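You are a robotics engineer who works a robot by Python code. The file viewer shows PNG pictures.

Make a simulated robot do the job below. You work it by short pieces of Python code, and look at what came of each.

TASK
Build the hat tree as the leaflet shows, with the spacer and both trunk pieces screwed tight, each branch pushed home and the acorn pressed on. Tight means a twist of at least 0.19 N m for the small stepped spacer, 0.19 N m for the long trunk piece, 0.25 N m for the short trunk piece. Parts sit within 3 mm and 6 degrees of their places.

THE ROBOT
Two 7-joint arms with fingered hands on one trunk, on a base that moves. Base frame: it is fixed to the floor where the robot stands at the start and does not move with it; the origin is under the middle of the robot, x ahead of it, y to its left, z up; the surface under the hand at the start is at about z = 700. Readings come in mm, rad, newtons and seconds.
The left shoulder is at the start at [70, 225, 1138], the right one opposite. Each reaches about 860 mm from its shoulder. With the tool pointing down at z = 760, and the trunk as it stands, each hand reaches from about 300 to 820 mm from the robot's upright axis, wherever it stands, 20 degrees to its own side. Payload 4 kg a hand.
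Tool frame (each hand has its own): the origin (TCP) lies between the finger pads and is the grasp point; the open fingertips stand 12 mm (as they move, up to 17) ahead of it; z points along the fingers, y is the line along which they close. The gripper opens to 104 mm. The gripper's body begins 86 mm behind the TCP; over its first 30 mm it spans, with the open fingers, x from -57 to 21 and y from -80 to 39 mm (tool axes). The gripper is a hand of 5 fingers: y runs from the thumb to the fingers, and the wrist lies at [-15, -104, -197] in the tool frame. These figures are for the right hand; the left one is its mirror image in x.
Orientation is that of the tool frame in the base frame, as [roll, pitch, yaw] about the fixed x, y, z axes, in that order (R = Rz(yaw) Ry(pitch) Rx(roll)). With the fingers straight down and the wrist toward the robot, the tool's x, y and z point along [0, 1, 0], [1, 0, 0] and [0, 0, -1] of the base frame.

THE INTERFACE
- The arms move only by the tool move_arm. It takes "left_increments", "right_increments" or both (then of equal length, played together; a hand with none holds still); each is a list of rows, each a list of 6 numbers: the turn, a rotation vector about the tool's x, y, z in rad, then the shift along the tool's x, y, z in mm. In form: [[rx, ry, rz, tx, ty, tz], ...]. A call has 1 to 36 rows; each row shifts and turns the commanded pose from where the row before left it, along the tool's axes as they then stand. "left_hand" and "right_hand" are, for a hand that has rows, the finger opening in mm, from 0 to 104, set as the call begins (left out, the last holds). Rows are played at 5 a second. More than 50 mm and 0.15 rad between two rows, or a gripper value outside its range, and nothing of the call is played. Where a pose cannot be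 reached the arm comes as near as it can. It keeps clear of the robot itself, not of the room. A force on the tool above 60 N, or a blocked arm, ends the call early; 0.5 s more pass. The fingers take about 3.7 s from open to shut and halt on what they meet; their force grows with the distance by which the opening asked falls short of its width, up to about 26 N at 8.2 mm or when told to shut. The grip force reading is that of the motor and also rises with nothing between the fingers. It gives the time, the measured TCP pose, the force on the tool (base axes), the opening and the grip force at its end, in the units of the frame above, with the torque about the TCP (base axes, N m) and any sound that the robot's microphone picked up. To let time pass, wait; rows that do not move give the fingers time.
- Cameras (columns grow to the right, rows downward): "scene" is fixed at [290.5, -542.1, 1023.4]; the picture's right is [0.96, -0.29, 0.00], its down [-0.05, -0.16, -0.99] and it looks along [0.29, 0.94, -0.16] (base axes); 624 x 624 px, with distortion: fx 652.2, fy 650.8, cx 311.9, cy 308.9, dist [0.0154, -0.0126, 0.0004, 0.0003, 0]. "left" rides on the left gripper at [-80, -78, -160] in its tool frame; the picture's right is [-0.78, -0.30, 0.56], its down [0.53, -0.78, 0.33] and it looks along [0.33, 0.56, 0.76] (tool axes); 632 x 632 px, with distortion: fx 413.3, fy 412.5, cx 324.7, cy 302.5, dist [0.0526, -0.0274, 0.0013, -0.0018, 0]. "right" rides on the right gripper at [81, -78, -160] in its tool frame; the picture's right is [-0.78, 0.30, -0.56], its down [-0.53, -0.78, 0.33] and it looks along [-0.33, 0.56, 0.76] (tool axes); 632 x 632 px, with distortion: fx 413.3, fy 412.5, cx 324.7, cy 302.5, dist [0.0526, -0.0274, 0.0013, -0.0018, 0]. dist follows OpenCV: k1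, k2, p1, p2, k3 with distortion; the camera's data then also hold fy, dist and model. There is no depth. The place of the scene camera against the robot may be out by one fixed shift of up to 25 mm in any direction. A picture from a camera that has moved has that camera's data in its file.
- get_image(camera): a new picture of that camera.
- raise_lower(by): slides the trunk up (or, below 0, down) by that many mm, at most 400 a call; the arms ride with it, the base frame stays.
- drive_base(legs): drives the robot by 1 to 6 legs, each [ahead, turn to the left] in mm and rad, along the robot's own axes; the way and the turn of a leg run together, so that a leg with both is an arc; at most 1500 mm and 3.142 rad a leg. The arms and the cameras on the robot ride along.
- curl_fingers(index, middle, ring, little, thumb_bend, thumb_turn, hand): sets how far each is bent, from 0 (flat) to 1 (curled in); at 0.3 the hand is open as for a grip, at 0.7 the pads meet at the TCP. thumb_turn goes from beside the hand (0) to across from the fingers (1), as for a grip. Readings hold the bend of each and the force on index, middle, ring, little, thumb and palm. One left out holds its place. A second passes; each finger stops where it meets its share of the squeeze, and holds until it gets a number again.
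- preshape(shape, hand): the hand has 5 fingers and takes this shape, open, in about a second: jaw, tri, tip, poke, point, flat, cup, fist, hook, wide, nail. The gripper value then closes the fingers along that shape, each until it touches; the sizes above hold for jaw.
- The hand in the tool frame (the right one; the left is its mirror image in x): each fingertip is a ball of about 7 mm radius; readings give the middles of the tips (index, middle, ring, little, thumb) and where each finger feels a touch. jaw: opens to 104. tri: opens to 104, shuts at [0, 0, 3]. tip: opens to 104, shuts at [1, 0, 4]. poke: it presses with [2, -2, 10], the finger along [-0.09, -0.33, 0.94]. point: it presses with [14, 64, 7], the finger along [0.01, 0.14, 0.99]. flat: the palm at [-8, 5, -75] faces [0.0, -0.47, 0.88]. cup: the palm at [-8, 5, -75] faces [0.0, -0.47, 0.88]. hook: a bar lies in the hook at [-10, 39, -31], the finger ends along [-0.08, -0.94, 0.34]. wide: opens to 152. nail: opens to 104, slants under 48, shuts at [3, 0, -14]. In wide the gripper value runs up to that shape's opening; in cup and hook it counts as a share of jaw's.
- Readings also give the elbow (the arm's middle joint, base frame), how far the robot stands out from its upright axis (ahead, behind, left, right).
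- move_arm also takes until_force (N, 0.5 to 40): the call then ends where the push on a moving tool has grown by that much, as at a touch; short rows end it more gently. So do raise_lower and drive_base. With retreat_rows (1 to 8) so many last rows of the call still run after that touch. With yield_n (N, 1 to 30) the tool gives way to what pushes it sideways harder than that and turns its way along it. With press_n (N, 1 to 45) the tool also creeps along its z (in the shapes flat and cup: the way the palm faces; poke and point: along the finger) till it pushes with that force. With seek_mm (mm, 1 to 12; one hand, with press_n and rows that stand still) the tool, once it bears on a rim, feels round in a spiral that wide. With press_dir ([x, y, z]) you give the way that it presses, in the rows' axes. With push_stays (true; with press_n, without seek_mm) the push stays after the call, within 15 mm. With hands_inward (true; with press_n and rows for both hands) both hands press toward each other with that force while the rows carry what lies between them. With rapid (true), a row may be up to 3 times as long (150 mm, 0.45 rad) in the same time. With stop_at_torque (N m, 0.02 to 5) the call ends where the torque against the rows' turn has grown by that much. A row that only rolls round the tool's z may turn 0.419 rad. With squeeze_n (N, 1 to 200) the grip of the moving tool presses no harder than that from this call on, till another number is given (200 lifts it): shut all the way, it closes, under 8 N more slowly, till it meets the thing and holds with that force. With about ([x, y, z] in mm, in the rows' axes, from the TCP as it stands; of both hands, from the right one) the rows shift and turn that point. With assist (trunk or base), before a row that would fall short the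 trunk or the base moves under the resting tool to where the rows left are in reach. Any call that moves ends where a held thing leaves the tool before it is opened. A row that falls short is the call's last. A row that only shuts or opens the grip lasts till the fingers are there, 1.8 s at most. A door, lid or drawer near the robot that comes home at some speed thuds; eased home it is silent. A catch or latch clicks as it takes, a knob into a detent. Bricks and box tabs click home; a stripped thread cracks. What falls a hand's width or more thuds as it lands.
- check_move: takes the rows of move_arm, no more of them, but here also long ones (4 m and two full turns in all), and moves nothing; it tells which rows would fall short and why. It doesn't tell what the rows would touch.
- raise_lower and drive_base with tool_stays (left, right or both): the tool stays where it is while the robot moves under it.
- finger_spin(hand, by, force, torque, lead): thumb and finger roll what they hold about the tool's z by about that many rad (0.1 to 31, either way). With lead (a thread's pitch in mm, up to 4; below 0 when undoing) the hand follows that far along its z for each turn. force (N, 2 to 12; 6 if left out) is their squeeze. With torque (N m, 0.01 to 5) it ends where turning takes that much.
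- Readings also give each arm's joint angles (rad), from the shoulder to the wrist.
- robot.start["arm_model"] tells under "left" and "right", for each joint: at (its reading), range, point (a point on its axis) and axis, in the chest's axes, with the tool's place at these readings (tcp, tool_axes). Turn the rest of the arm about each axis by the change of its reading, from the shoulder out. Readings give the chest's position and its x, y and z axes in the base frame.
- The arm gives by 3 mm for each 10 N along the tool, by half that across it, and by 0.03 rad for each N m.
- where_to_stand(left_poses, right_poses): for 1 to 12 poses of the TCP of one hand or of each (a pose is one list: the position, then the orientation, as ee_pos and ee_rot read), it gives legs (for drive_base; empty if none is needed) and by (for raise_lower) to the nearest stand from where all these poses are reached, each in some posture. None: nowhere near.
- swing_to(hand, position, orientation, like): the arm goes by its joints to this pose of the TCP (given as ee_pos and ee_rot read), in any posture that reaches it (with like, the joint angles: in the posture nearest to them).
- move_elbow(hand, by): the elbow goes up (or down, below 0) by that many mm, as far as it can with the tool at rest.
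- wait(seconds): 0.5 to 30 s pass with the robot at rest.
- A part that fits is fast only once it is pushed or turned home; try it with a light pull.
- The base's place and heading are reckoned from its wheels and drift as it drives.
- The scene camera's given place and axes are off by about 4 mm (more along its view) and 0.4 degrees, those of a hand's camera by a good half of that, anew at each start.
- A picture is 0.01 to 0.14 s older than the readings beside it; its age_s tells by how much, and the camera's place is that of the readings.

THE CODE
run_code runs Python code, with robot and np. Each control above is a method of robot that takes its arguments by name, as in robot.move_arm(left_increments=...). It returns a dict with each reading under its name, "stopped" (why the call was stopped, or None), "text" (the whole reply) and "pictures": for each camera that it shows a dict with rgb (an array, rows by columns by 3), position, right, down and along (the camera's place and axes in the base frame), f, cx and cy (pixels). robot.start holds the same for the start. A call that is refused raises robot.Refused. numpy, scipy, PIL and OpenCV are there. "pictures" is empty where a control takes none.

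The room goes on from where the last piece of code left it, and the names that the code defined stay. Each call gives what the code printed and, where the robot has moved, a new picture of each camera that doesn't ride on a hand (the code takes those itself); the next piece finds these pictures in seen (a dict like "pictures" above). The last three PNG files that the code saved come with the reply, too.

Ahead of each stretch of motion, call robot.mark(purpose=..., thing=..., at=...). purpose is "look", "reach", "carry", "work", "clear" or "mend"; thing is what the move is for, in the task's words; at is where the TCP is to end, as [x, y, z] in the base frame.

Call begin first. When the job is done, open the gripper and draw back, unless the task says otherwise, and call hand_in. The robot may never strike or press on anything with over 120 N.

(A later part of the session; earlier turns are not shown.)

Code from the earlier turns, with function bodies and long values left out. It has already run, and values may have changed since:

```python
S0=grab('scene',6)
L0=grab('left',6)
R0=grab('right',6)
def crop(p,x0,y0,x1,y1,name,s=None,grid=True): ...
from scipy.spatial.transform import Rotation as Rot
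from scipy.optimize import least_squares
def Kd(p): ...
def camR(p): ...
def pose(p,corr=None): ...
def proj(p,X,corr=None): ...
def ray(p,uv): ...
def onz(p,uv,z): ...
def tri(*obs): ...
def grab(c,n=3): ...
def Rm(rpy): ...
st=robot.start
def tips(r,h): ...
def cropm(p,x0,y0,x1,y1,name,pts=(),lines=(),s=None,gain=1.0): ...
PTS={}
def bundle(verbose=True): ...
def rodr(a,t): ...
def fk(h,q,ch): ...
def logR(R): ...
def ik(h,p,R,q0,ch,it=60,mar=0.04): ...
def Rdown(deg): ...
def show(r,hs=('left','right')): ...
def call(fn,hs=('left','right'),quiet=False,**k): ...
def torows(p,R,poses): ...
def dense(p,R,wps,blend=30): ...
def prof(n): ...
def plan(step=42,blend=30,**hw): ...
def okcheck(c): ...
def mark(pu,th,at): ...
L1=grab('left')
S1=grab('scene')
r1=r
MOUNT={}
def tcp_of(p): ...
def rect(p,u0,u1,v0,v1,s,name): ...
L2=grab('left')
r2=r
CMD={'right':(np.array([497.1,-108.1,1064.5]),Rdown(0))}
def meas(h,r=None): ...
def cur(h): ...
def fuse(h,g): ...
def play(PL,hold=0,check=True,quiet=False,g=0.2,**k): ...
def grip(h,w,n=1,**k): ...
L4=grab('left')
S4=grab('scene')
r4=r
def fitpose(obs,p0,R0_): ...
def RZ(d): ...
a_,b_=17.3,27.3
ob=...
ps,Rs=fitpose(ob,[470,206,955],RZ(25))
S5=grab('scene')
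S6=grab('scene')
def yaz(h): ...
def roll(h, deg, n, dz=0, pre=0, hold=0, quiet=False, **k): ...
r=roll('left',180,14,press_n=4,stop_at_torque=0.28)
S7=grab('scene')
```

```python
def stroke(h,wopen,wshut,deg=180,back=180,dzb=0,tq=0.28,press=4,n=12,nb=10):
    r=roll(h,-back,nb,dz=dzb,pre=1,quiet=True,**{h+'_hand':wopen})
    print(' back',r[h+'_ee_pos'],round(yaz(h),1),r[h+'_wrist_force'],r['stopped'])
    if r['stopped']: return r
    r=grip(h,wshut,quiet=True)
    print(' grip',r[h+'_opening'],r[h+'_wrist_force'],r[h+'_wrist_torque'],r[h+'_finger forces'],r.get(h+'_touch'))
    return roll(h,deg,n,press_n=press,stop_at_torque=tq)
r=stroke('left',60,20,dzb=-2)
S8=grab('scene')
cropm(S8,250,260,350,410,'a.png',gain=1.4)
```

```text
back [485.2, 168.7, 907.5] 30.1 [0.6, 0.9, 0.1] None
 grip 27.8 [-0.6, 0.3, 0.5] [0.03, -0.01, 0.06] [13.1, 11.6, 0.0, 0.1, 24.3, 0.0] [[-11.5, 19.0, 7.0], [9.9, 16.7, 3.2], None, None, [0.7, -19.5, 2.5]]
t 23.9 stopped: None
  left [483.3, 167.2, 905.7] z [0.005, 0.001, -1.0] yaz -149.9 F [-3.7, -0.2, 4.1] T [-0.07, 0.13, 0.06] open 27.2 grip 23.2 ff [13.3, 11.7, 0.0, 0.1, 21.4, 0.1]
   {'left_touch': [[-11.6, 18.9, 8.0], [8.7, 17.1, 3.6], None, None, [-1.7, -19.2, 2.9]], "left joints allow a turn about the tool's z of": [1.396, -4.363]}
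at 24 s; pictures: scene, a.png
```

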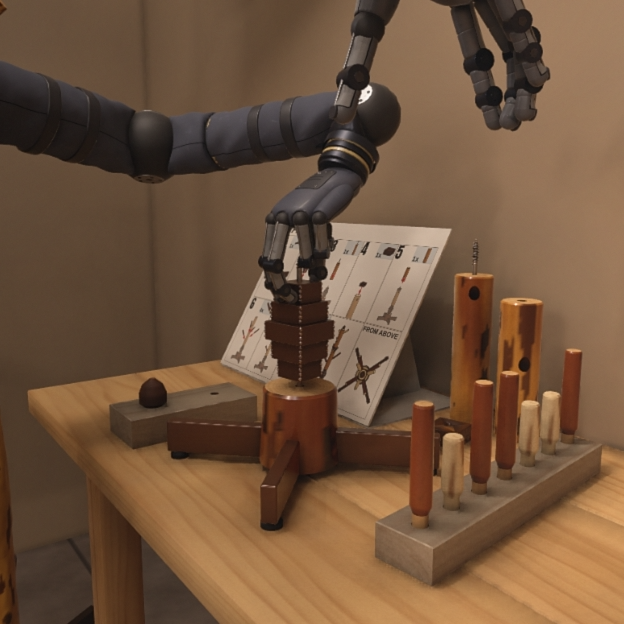

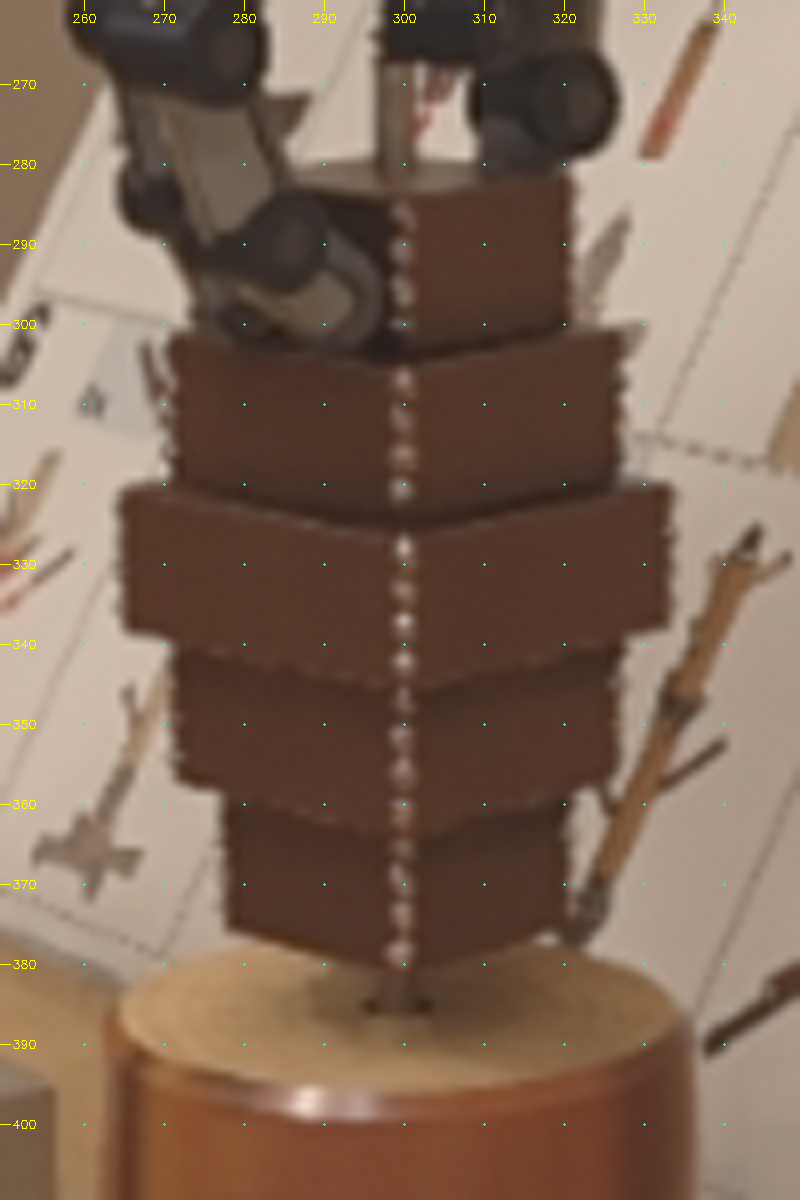

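```python
top=915.7
for i in range(4):
    dzb=-((top-7)-(meas('left')[0][2]-1.5))
    r=stroke('left',60,18,dzb=dzb,tq=0.22)
    top-=2
    if r['stopped'] or abs(r['left_wrist_torque'][2])>0.15: break
S9=grab('scene')
cropm(S9,250,260,350,410,'a.png',gain=1.4)
```

```text
back [485.4, 168.7, 908.0] 30.0 [-0.3, 1.1, 0.1] None
 grip 26.7 [2.0, 0.3, -0.4] [-0.04, 0.0, 0.01] [13.9, 12.6, 0.0, 0.0, 25.6, 0.0] [[-9.1, 16.8, 3.9], [9.1, 17.4, 3.7], None, None, [0.7, -18.7, 3.1]]
t 32.0 stopped: None
  left [483.6, 167.0, 905.5] z [0.003, -0.006, -1.0] yaz -149.9 F [-1.6, -1.4, 3.9] T [0.06, -0.02, 0.06] open 26.4 grip 25.7 ff [14.8, 13.0, 0.0, 0.0, 26.2, 0.1]
   {'left_touch': [[-9.5, 16.1, 4.0], [9.9, 17.1, 4.1], None, None, [-0.9, -19.2, 3.3]], "left joints allow a turn about the tool's z of": [1.396, -4.363]}
 back [485.3, 167.0, 905.1] 30.2 [0.7, 0.5, -0.1] None
 grip 26.1 [-0.2, 1.2, -0.7] [0.03, -0.04, 0.03] [12.8, 13.6, 0.0, 0.0, 25.5, 0.0] [[-9.2, 17.0, 4.3], [6.9, 16.7, 3.8], None, None, [0.2, -18.9, 2.7]]
t 40.2 stopped: None
  left [483.8, 165.6, 902.3] z [-0.002, -0.004, -1.0] yaz -150.0 F [-2.1, -0.3, 4.2] T [-0.02, 0.05, -0.02] open 26.4 grip 26.3 ff [14.9, 13.1, 0.0, 0.1, 25.4, 0.0]
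   {'left_touch': [[-8.7, 18.1, 4.2], [7.3, 17.2, 4.4], None, None, [-1.1, -18.5, 3.7]], "left joints allow a turn about the tool's z of": [1.396, -4.363]}
 back [484.0, 169.0, 904.3] 30.0 [-0.2, 0.5, 0.1] None
 grip 28.9 [0.7, 0.4, 0.4] [0.01, 0.01, 0.03] [11.9, 13.1, 0.0, 0.0, 24.2, 0.0] [[-8.7, 17.9, 3.7], [8.1, 17.3, 4.0], None, None, [-0.3, -18.5, 2.5]]
t 48.3 stopped: None
  left [482.8, 166.9, 902.5] z [0.004, -0.006, -1.0] yaz -149.8 F [-2.1, 0.4, 3.8] T [-0.01, -0.04, 0.03] open 28.7 grip 25.9 ff [13.2, 13.6, 0.0, 0.0, 25.0, 0.0]
   {'left_touch': [[-7.6, 17.9, 3.9], [8.3, 17.1, 3.5], None, None, [-1.8, -17.9, 3.3]], "left joints allow a turn about the tool's z of": [1.396, -4.363]}
 back [483.0, 167.2, 902.0] 30.1 [0.3, -0.4, 0.1] None
 grip 28.5 [2.4, 1.3, 1.0] [0.0, -0.06, 0.04] [13.2, 12.5, 0.0, 0.0, 23.4, 0.1] [[-9.8, 17.7, 3.6], [9.5, 17.6, 4.4], None, None, [0.6, -18.5, 3.4]]
t 56.3 stopped: None
  left [483.2, 167.2, 898.4] z [-0.002, 0.001, -1.0] yaz -149.9 F [-1.1, 1.6, 5.3] T [-0.06, 0.01, 0.04] open 26.8 grip 25.9 ff [13.7, 12.9, 0.0, 0.0, 26.2, 0.0]
   {'left_touch': [[-9.3, 17.9, 4.2], [9.0, 15.5, 4.0], None, None, [0.0, -19.4, 3.3]], "left joints allow a turn about the tool's z of": [1.396, -4.363]}
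at 56 s; pictures: scene, a.png
```

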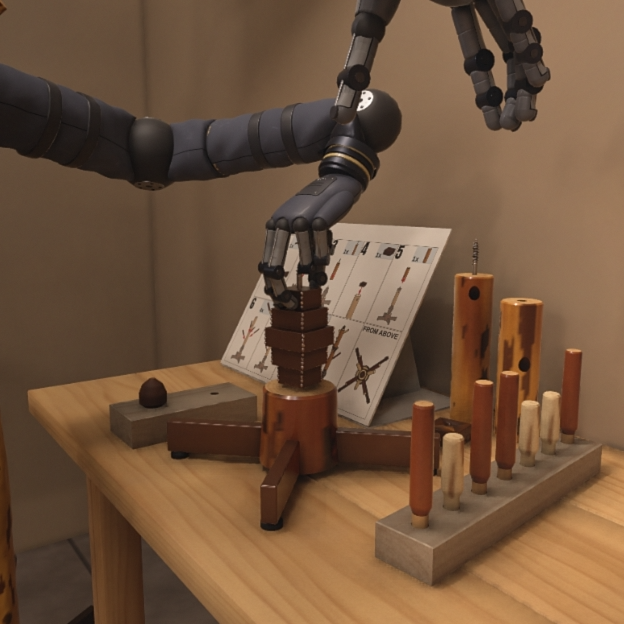

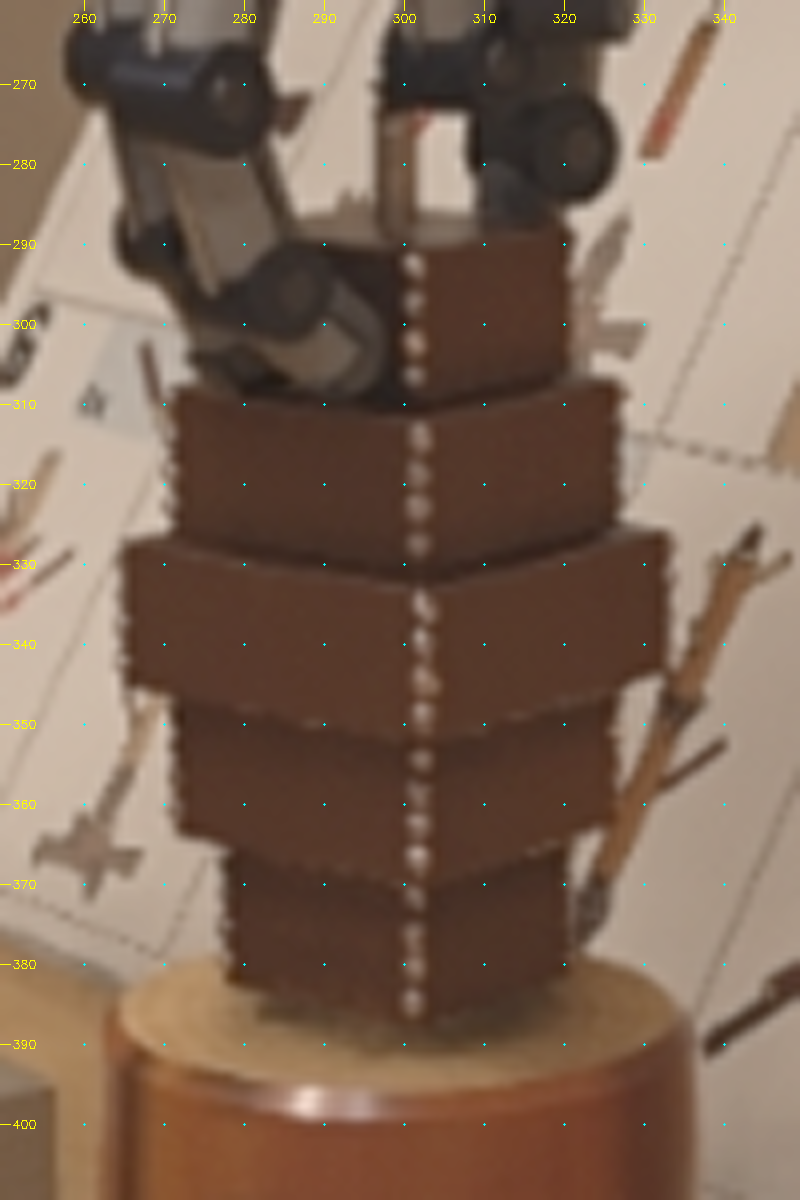

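```python
for n in (14,24):
    dzb=-((top-7)-(meas('left')[0][2]-1.5))
    r=stroke('left',60,18,dzb=dzb,tq=0.17,n=n)
    top-=2
    if r['stopped'] or abs(r['left_wrist_torque'][2])>0.15: break
S9=grab('scene')
cropm(S9,160,260,450,540,'a.png',gain=1.4)
```

```text
back [483.9, 166.5, 901.2] 29.9 [0.2, 0.7, 0.1] None
 grip 28.2 [2.1, 1.2, 0.2] [0.03, -0.01, 0.06] [13.6, 12.2, 0.0, 0.1, 23.9, 0.1] [[-9.0, 18.9, 3.8], [9.5, 17.3, 3.7], None, None, [0.7, -18.0, 2.4]]
t 65.1 stopped: None
  left [484.0, 167.9, 899.3] z [0.003, -0.003, -1.0] yaz -149.9 F [-0.5, 1.4, 3.4] T [0.01, -0.04, 0.04] open 27.0 grip 26.1 ff [12.4, 12.6, 0.0, 0.0, 25.7, 0.0]
   {'left_touch': [[-9.7, 17.9, 4.3], [6.9, 16.3, 3.6], None, None, [0.4, -18.7, 2.9]], "left joints allow a turn about the tool's z of": [1.396, -4.363]}
 back [484.1, 167.1, 897.5] 30.0 [1.0, 0.9, -0.5] None
 grip 28.5 [2.0, 0.2, -0.1] [-0.01, -0.03, 0.05] [14.0, 12.4, 0.0, 0.0, 23.8, 0.1] [[-9.8, 18.8, 4.2], [8.3, 17.7, 3.8], None, None, [-0.7, -18.5, 2.1]]
t 76.2 stopped: stopped in row 24 (left hand): the torque grew by the amount asked; the commanded pose is now the measured one
  left [482.8, 165.7, 896.2] z [0.005, -0.004, -1.0] yaz -146.2 F [-1.0, 1.7, 1.4] T [0.02, 0.0, 0.14] open 27.7 grip 25.8 ff [13.0, 11.8, 0.0, 0.0, 25.6, 0.1]
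   {'left_touch': [[-8.9, 17.8, 3.6], [6.4, 15.9, 3.2], None, None, [-3.0, -18.9, 2.6]], "left joints allow a turn about the tool's z of": [1.571, -4.189], 'stopped in row 24 (left hand)': 'the torque grew by the amount asked; the commanded pose is now the measured one'}
at 76 s; pictures: scene, a.png
```

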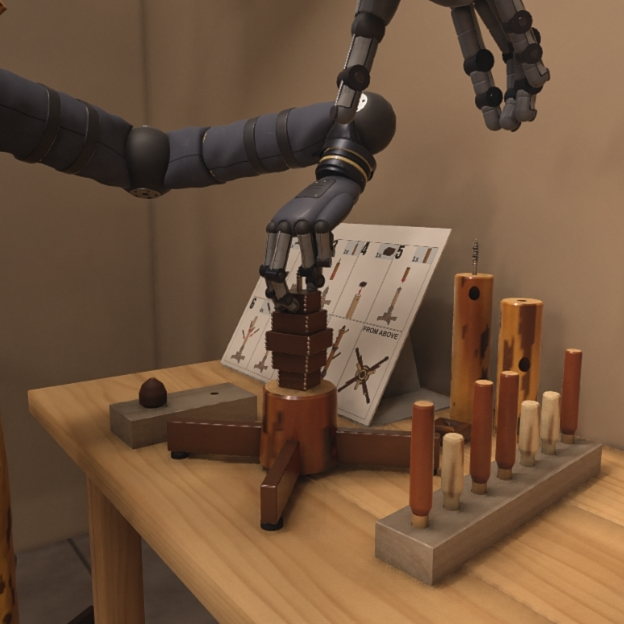

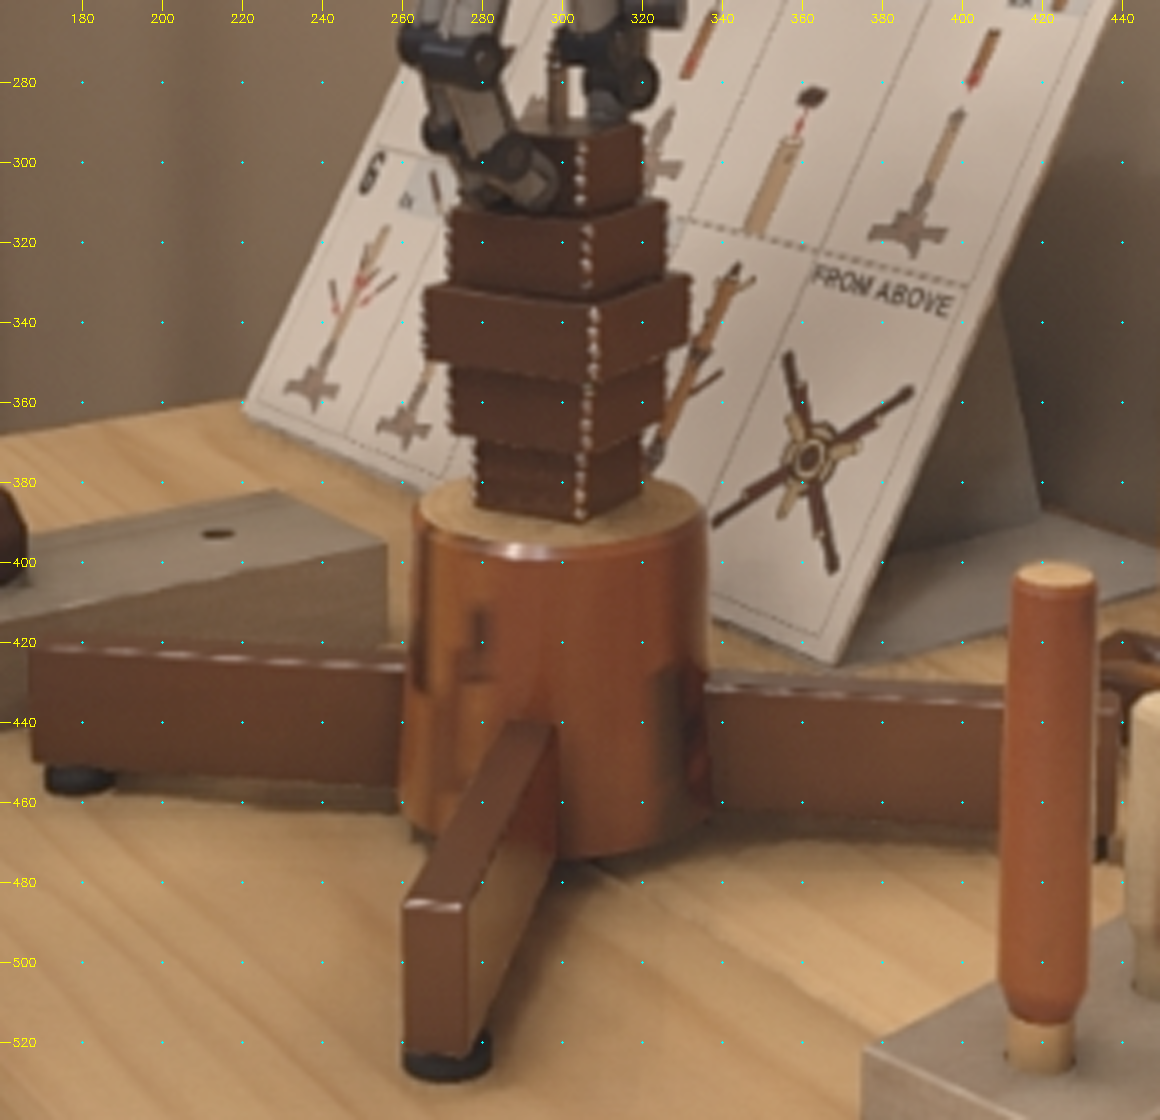

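```python
CMD['left']=(np.array([483.6,167,896.2]),Rdown(-146.2))
def tighten(h,target,step=3,maxn=12):
    for i in range(maxn):
        r=roll(h,step,1,dz=step/90,hold=1,quiet=True)
        T=r[h+'_wrist_torque'][2]
        print(round(yaz(h),1),r[h+'_wrist_torque'],r[h+'_wrist_force'],r[h+'_finger forces'],r['stopped'],[l for l in r['text'].split('\n') if 'sound' in l or 'heard' in l])
        if T>=target or r['stopped']: break
    return r
r=tighten('left',0.27,maxn=8)
S10=grab('scene')
cropm(S10,160,260,450,540,'a.png',gain=1.4)
```

```text
-148.9 [0.02, 0.0, 0.26] [-1.0, 1.9, 1.0] [14.0, 11.9, 0.0, 0.0, 25.9, 0.1] None []
-151.9 [0.01, 0.01, 0.32] [-2.3, 0.8, 0.7] [14.4, 12.2, 0.0, 0.0, 26.1, 0.0] None []
at 77 s; pictures: scene, a.png
```

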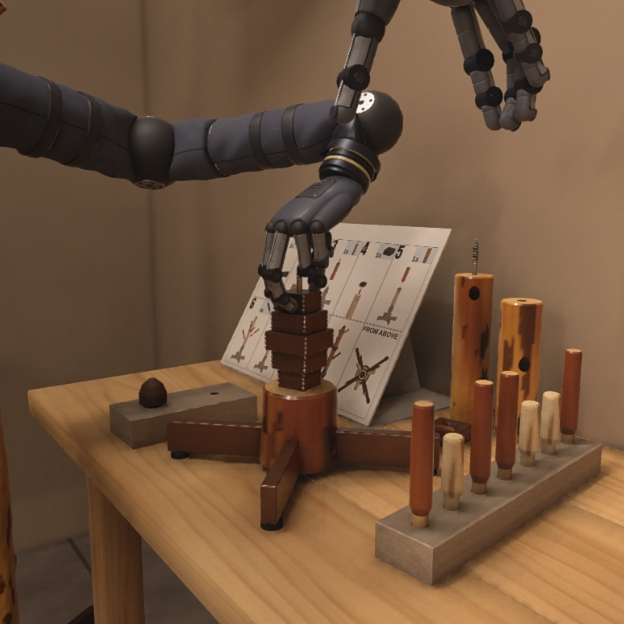

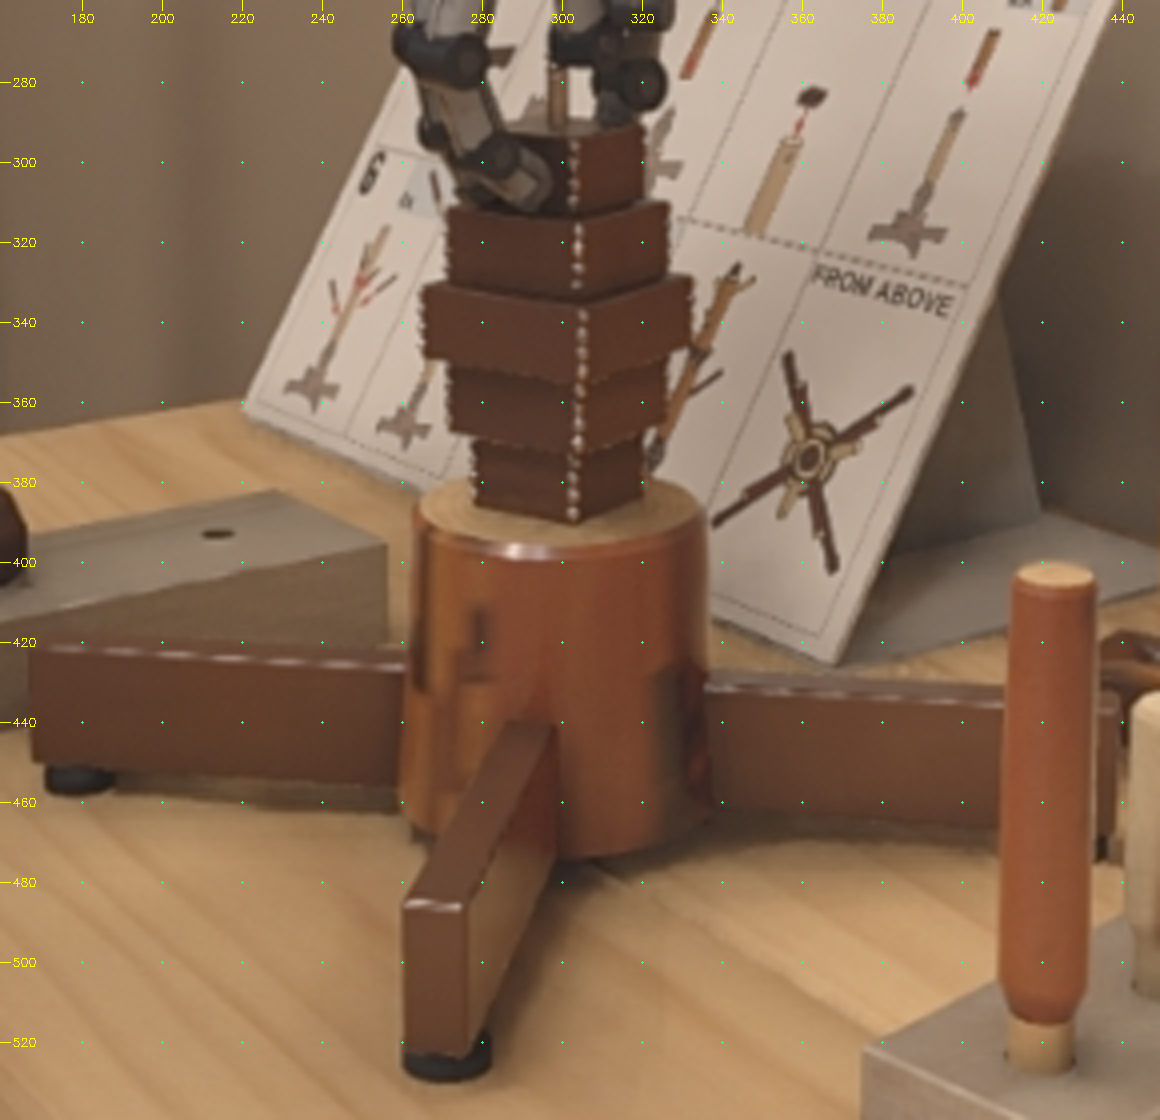

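```python
th=np.radians(19.1); A=np.array([np.cos(th),np.sin(th),0]); B=np.array([-np.sin(th),np.cos(th),0]); UP=np.array([0,0,1.])
for p,uv,z in [(R0,(322,343.5),0),(R0,(372,356),0),(L0,(250,617),0),(L0,(288,569),0),(R0,(90,104),701),(R0,(322.5,208),701),(L0,(536,74),701),(L0,(590,5),701)]:
    X=onz(p,uv,z); print(X,X@A)
for k in ('long_top','short_top','lf_tr','lf_br'): print(k,PTS[k]@A,PTS[k]@B,PTS[k][2])
def toolgrid(r,h):
    p,R=meas(h,r); return [[p+R@np.array(a,float),p+R@np.array(b,float)] for a,b in [((0,0,0),(0,0,-200)),((0,-50,0),(0,50,0)),((0,-50,-50),(0,50,-50)),((0,-50,-100),(0,50,-100)),((0,0,-50),(50,0,-50))]]
cropm(S1,90,85,270,300,'a.png',tips(r1,'left'),toolgrid(r1,'left'),gain=1.8)
cropm(S10,230,70,420,320,'b.png',tips(r,'left'),toolgrid(r,'left'),gain=1.8)
cropm(S4,140,15,340,275,'c.png',tips(r4,'left'),toolgrid(r4,'left'),gain=1.8); r10=r
```

```text
[1144.06 -613.09    0.  ] 880.4671115042996
[1220.6  -839.79    0.  ] 878.6092568821293
[ 443.19 1431.86    0.  ] 887.3189760408139
[ 519.1 1251.3    0. ] 899.971774606909
[849.27 172.56 701.  ] 858.9806013892621
[ 970.77 -184.95  701.  ] 856.8099665505999
[874.67 100.44 701.  ] 859.3855980219495
[915.31   0.79 701.  ] 865.1771339413906
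long_top 795.6371428028552 -10.074841883577008 905.0101678660867
short_top 792.5664934295561 -89.30464874783816 878.9725051484631
lf_tr 804.1407287484384 41.783288649113466 964.6898141629177
lf_br 655.4556576392552 41.63198213017174 703.1330528151549
at 77 s; pictures: a.png, b.png, c.png
```

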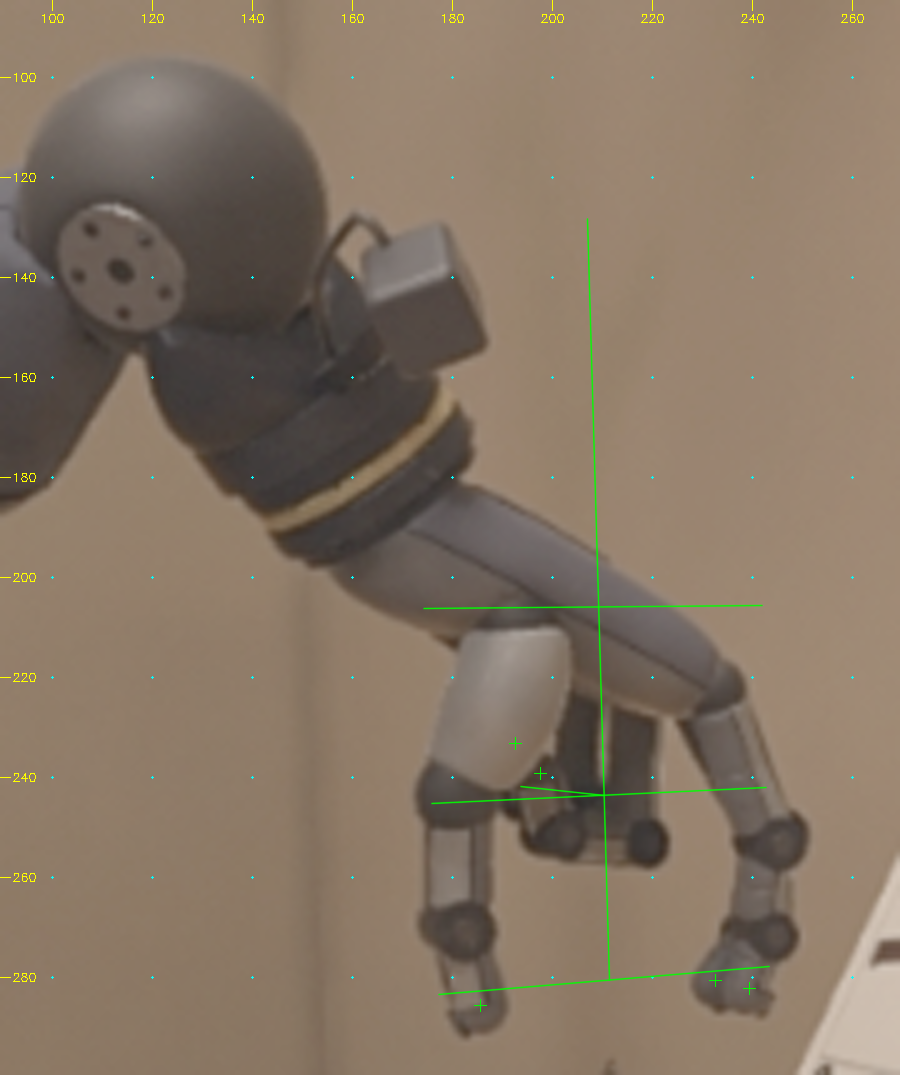

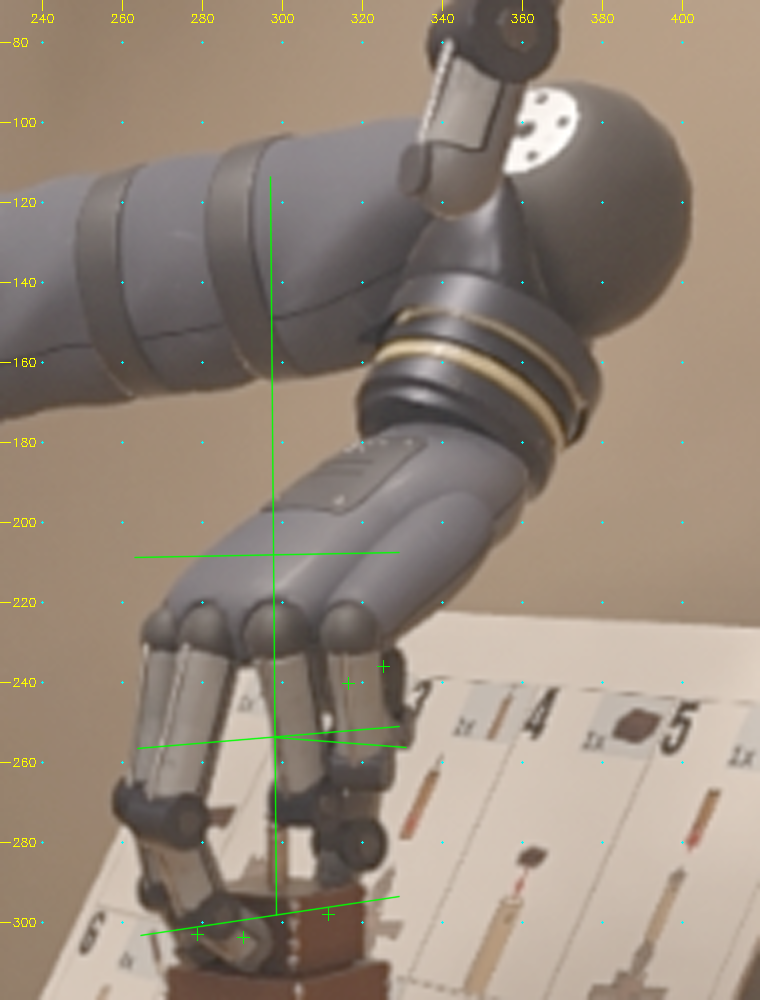

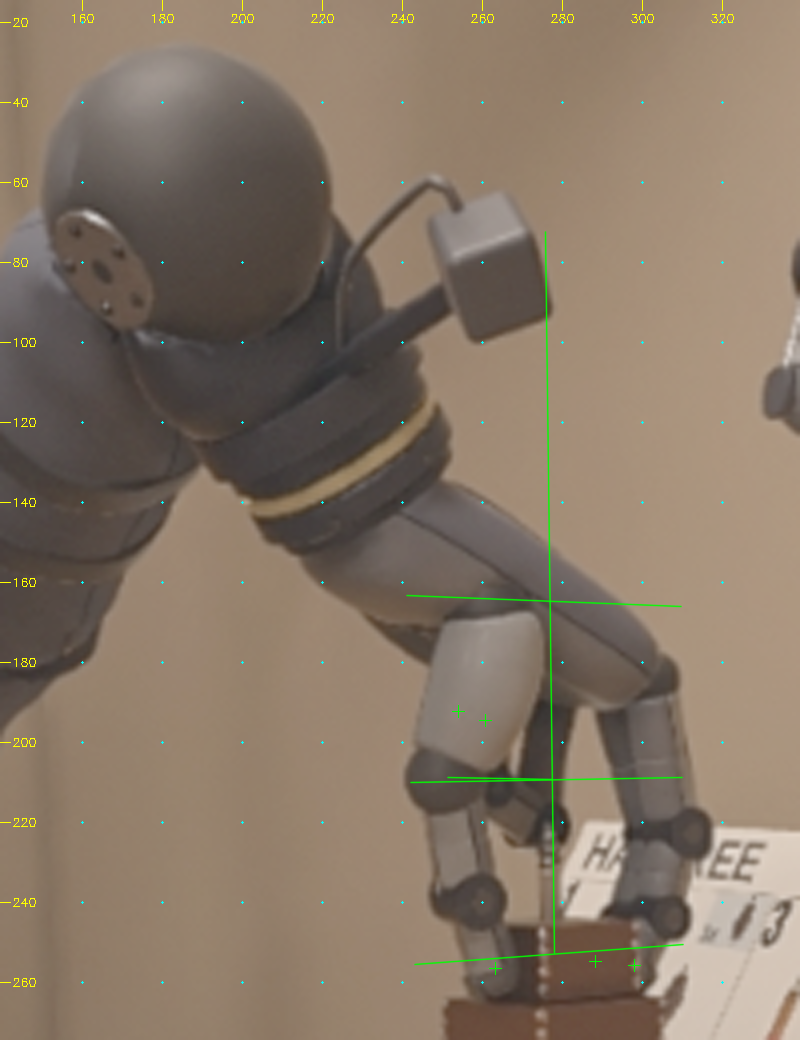

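```python
CMD['left']=(np.array([483.6,166.8,896.2]),Rdown(-152.2))
mark('clear','small stepped spacer',(484,167,950))
r=grip('left',45,quiet=True)
mark('reach','long trunk piece',(754.5,250.5,895))
r=play(plan(left=[((484,167,975),Rdown(-135)),((690,225,1000),Rdown(-35)),((754.5,250.3,978),Rdown(-20))],blend=35),hold=1,left_hand=68)
L11=grab('left');S11=grab('scene');r11=r
cropm(L11,0,0,632,632,'a.png',[PTS[k] for k in ('long_top','long_tip','short_top','lf_tr','lf_br')],s=2,gain=1.3)
cropm(S11,400,150,560,330,'b.png',tips(r,'left'),gain=1.4)
cropm(S11,250,250,350,410,'c.png',gain=1.4)
```

```text
t 83.6 stopped: None
  left [753.6, 249.8, 980.1] z [0.007, -0.004, -1.0] yaz -20.2 F [0.3, -0.1, 1.1] T [0.0, -0.02, -0.02] open 67.5 grip 0.0 ff [0.0, 0.0, 0.0, 0.0, 0.0, 0.0]
   {"left joints allow a turn about the tool's z of": [0.524, -1.571]}
   meas-cmd [-0.9 -0.5  2.1] [-0.2  -0.39 -0.16]
at 84 s; pictures: scene, a.png, b.png, c.png
```

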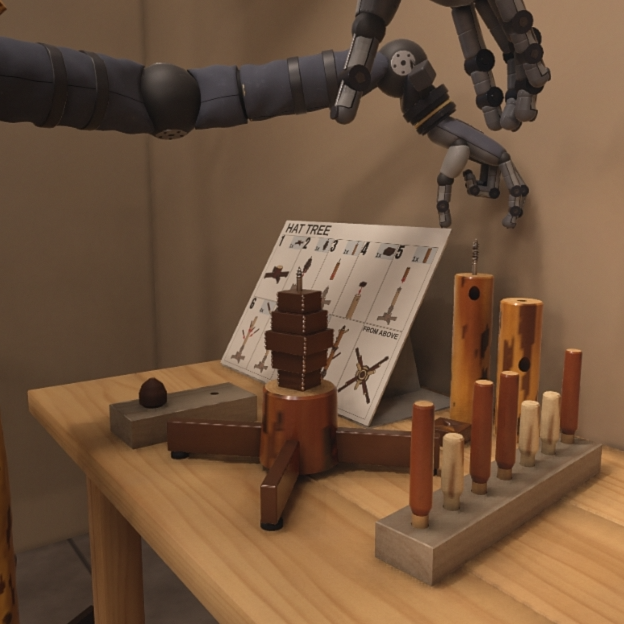

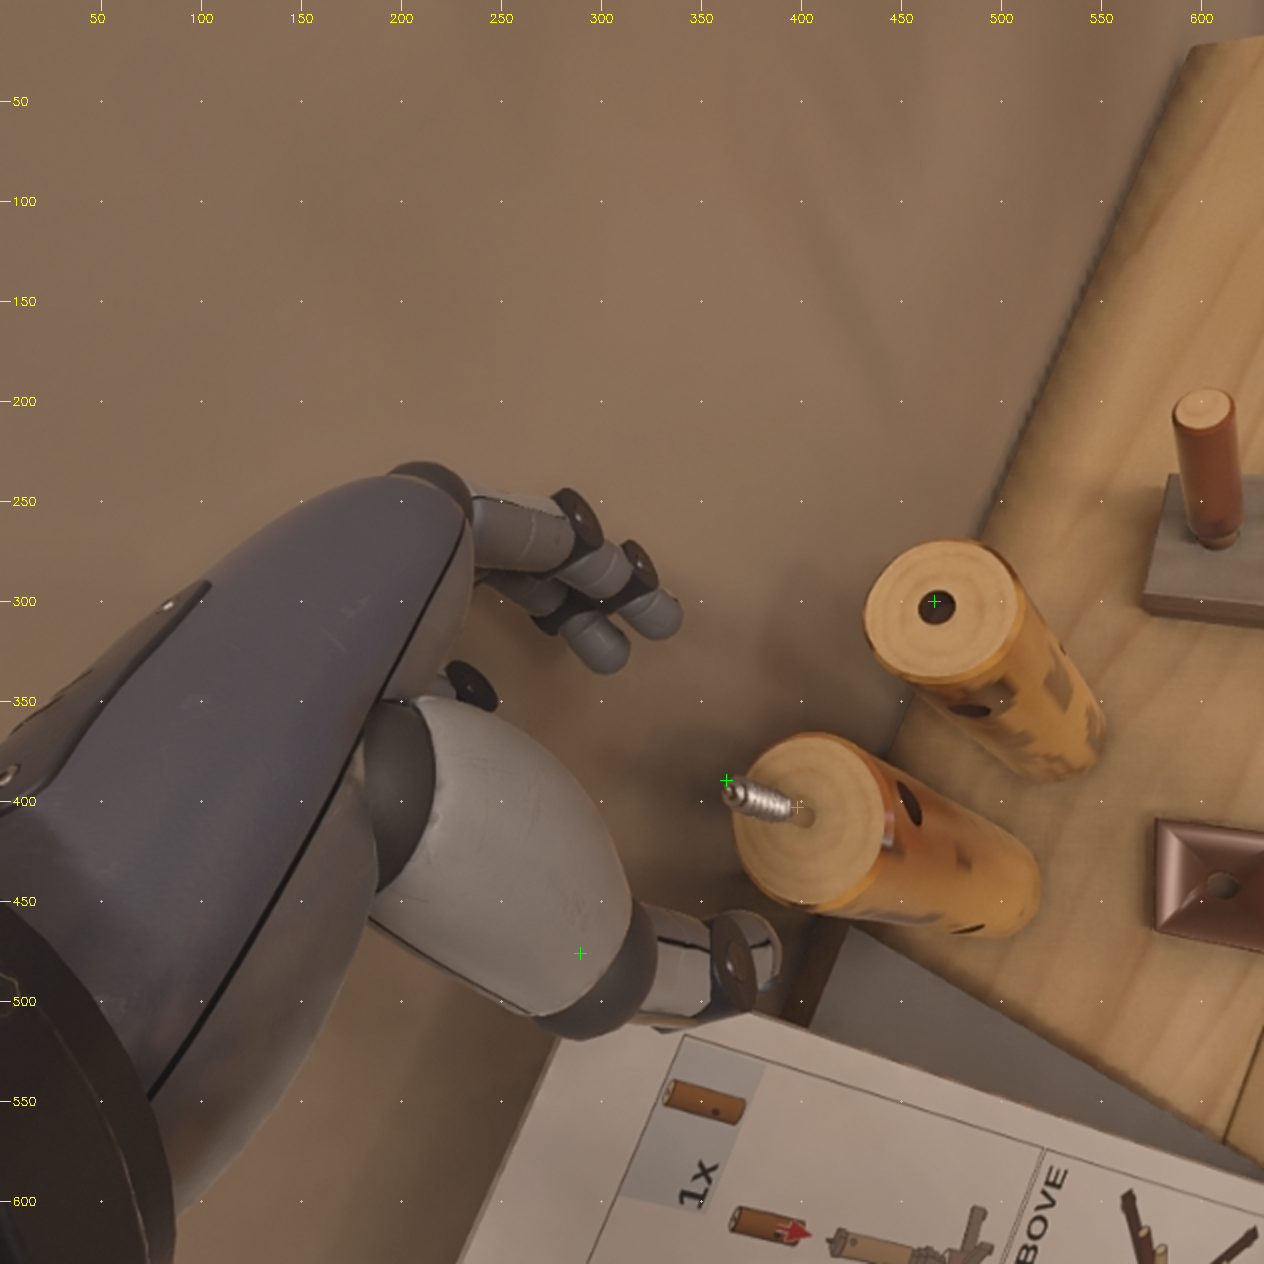

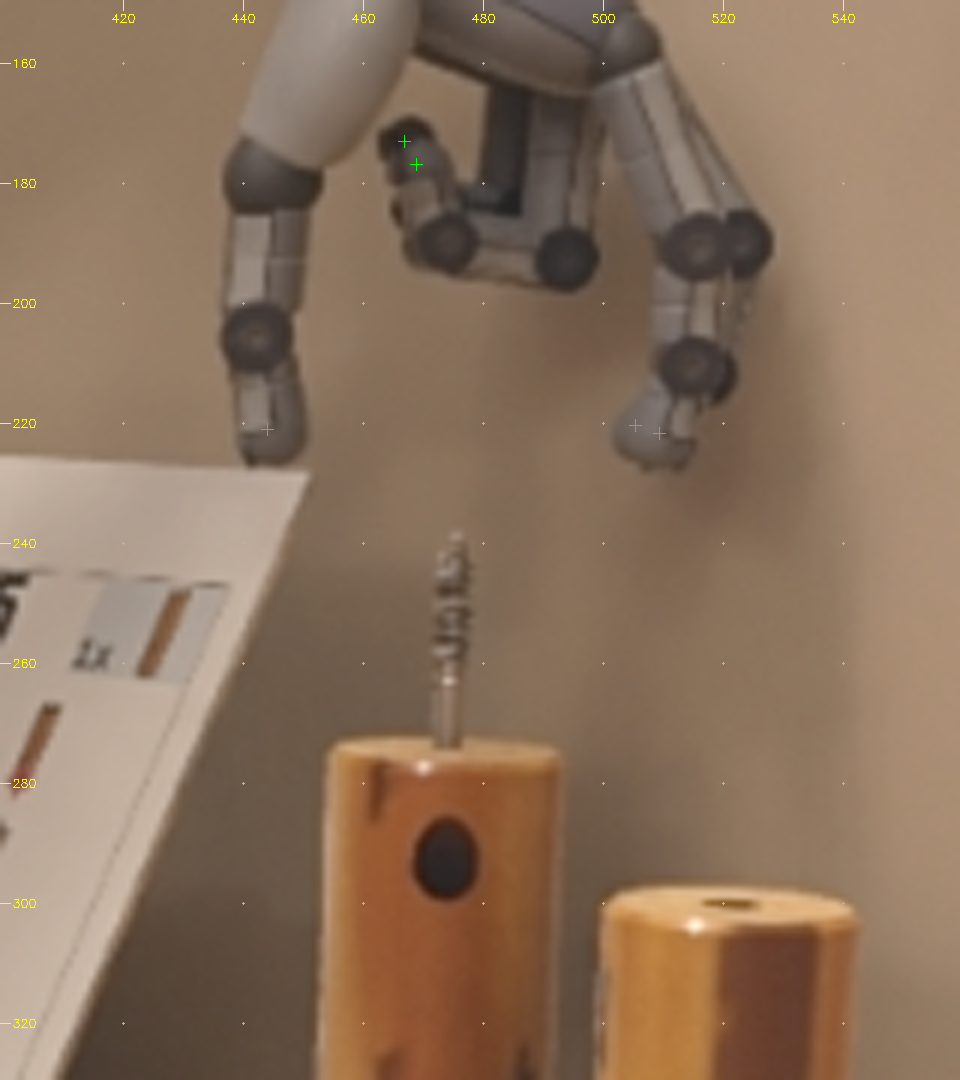

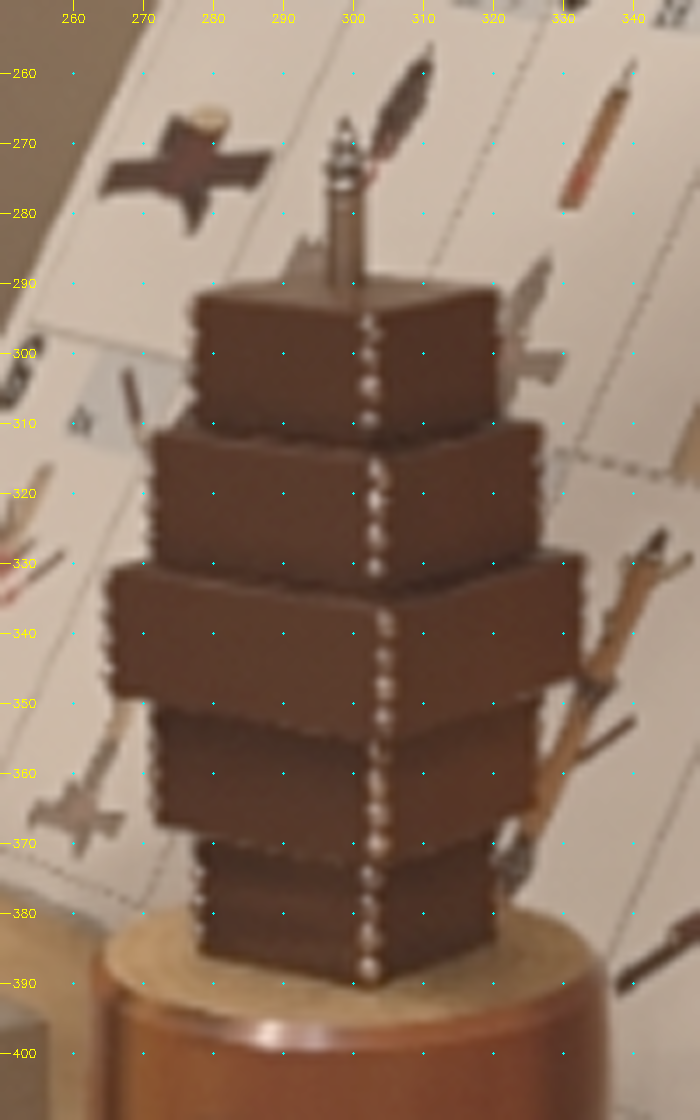

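```python
Rc=Rot.from_matrix([meas('left',rr)[1].T@camR(pp) for rr,pp in [(st,L0),(r1,L1),(r2,L2),(r4,L4),(r11,L11)]])
print((Rc*Rc.mean().inv()).as_rotvec(degrees=True))
print(np.array([meas('left',rr)[1].T@(pp['position']-meas('left',rr)[0]) for rr,pp in [(st,L0),(r1,L1),(r2,L2),(r4,L4),(r11,L11)]]),MOUNT['right'][1])
MOUNT['left']=(Rc.mean().as_matrix(),np.array([-80.3,-77.9,-159.7])); MOUNT['right']=(MOUNT['right'][0],np.array([80.7,-78,-160.1]))
def ascmd(p):
    # same picture, with the camera's pose taken from the commanded tool pose
    q=dict(p); pc,R=cur(p['name']); Rc,tc=MOUNT[p['name']]; M=R@Rc
    q.update(position=pc+R@tc,right=M[:,0],down=M[:,1],along=M[:,2]); return q
L11c=ascmd(L11)
def circ(c,r,n=UP,m=48):
    n=np.array(n,float)/np.linalg.norm(n);u=np.cross(n,[0.3,0.9,0.1]);u/=np.linalg.norm(u);v=np.cross(n,u);t=np.linspace(0,2*np.pi,m+1)
    return np.array(c,float)+r*(np.cos(t)[:,None]*u+np.sin(t)[:,None]*v)
for p in (L11,L11c):
    print(onz(p,(400.5,408),905),onz(p,(362.5,395),952),onz(p,(467.7,303),879),onz(p,(610,442),720))
cropm(L11c,340,250,632,500,'a.png',[],[circ((754,251,905),25),circ((754,251,701),25),circ((778,175,879),25),circ((778,175,701),25)],gain=1.3)
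```

```text
[[ 0.04  0.   -0.  ]
 [-0.01  0.09 -0.01]
 [ 0.01 -0.08 -0.04]
 [-0.11  0.02  0.06]
 [ 0.08 -0.03 -0.01]]
[[ -81.57  -77.25 -158.74]
 [ -80.95  -76.56 -158.26]
 [ -80.06  -78.18 -159.67]
 [ -80.18  -76.94 -159.22]
 [ -79.72  -77.71 -158.71]] [  80.26  -77.57 -160.68]
[752.   251.77 905.  ] [751.28 251.62 952.  ] [776.16 176.26 879.  ] [684.32 185.05 720.  ]
[752.07 251.78 905.  ] [751.47 251.47 952.  ] [776.09 176.59 879.  ] [683.98 185.59 720.  ]
at 84 s; pictures: a.png
```

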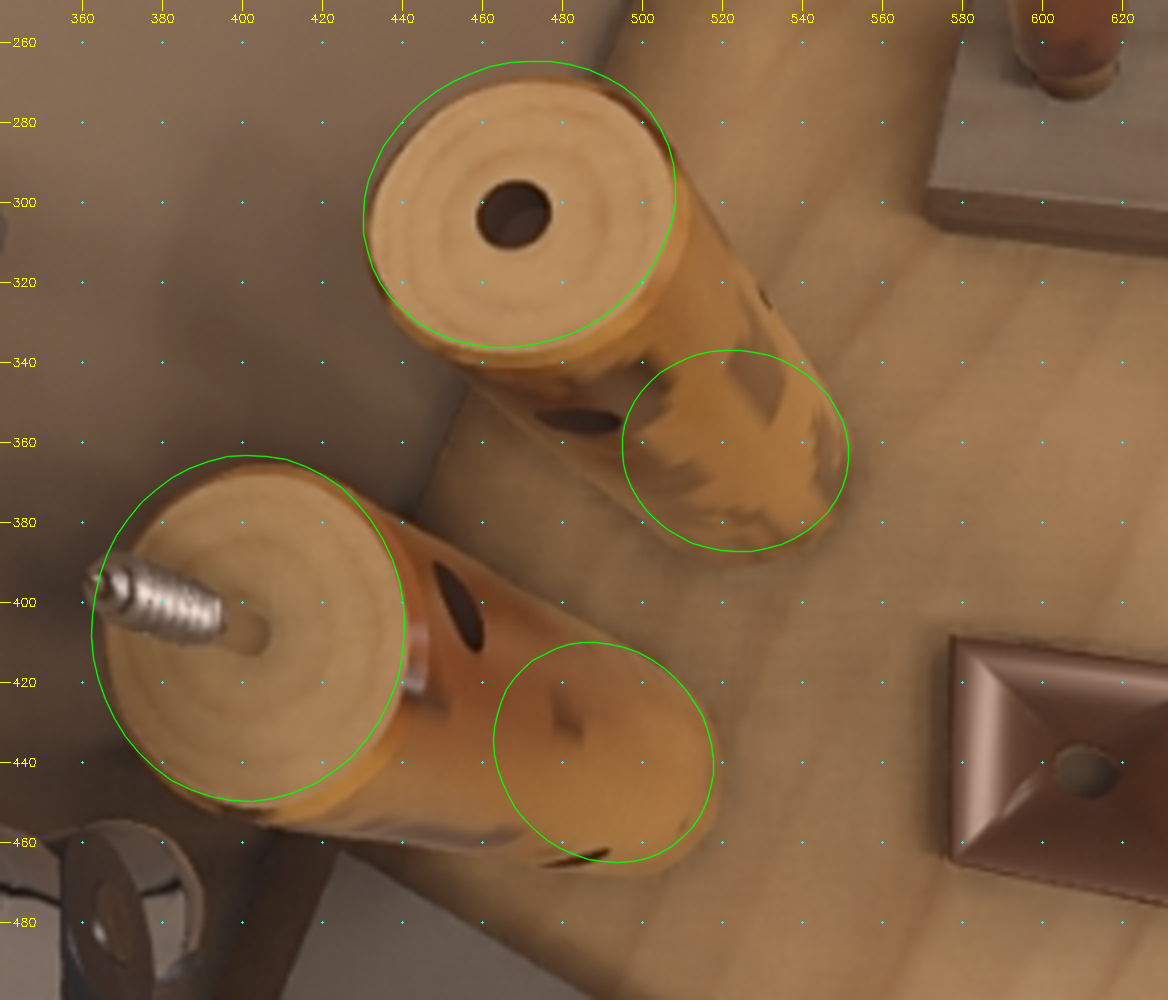

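```python
MOUNT['left']=(MOUNT['left'][0],np.array([-80.4,-77.5,-159.2]))
r=play(plan(left=[((752.3,251.2,955),Rdown(-20)),((752.2,251.4,894),Rdown(-20))],step=14,blend=10),hold=1,left_hand=64)
L12=ascmd(grab('left'));S12=grab('scene')
if np.linalg.norm(r['left_wrist_force'])<2.5 and max(r['left_finger forces'])<0.5:
    r=grip('left',32)
L13=ascmd(grab('left'));S13=grab('scene')
cropm(L12,230,250,560,560,'a.png',[],[circ((752,251.6,905),25),circ((752,251.6,701),25)],gain=1.3)
cropm(L13,230,250,560,560,'b.png',[],[circ((752,251.6,905),25),circ((752,251.6,701),25)],gain=1.3)
```

```text
t 85.6 stopped: None
  left [754.1, 249.0, 893.6] z [0.007, -0.004, -1.0] yaz -20.2 F [0.8, 0.4, -0.3] T [0.01, 0.03, 0.0] open 63.8 grip 0.0 ff [0.1, 0.0, 0.0, 0.0, 0.0, 0.0]
   {"left joints allow a turn about the tool's z of": [0.524, -1.571]}
   meas-cmd [ 1.9 -2.4 -0.4] [-0.2  -0.39 -0.16]
t 86.9 stopped: None
  left [754.2, 248.9, 893.7] z [0.007, -0.004, -1.0] yaz -20.2 F [-0.2, 0.0, -0.4] T [-0.03, 0.02, 0.0] open 39.4 grip 21.4 ff [11.1, 13.1, 0.0, 0.0, 24.9, 0.1]
   {'left_mean force': [-0.27, -0.01, 0.01], 'left_touch': [[-7.2, 24.1, 3.9], [8.8, 25.2, 3.9], None, None, [0.3, -24.1, 2.7]], 'right_mean force': [0.05, -0.16, -0.06], "left joints allow a turn about the tool's z of": [0.524, -1.571]}
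   meas-cmd [ 1.62 -2.02 -0.22] [-0.16 -0.31 -0.12]
at 87 s; pictures: scene, a.png, b.png
```

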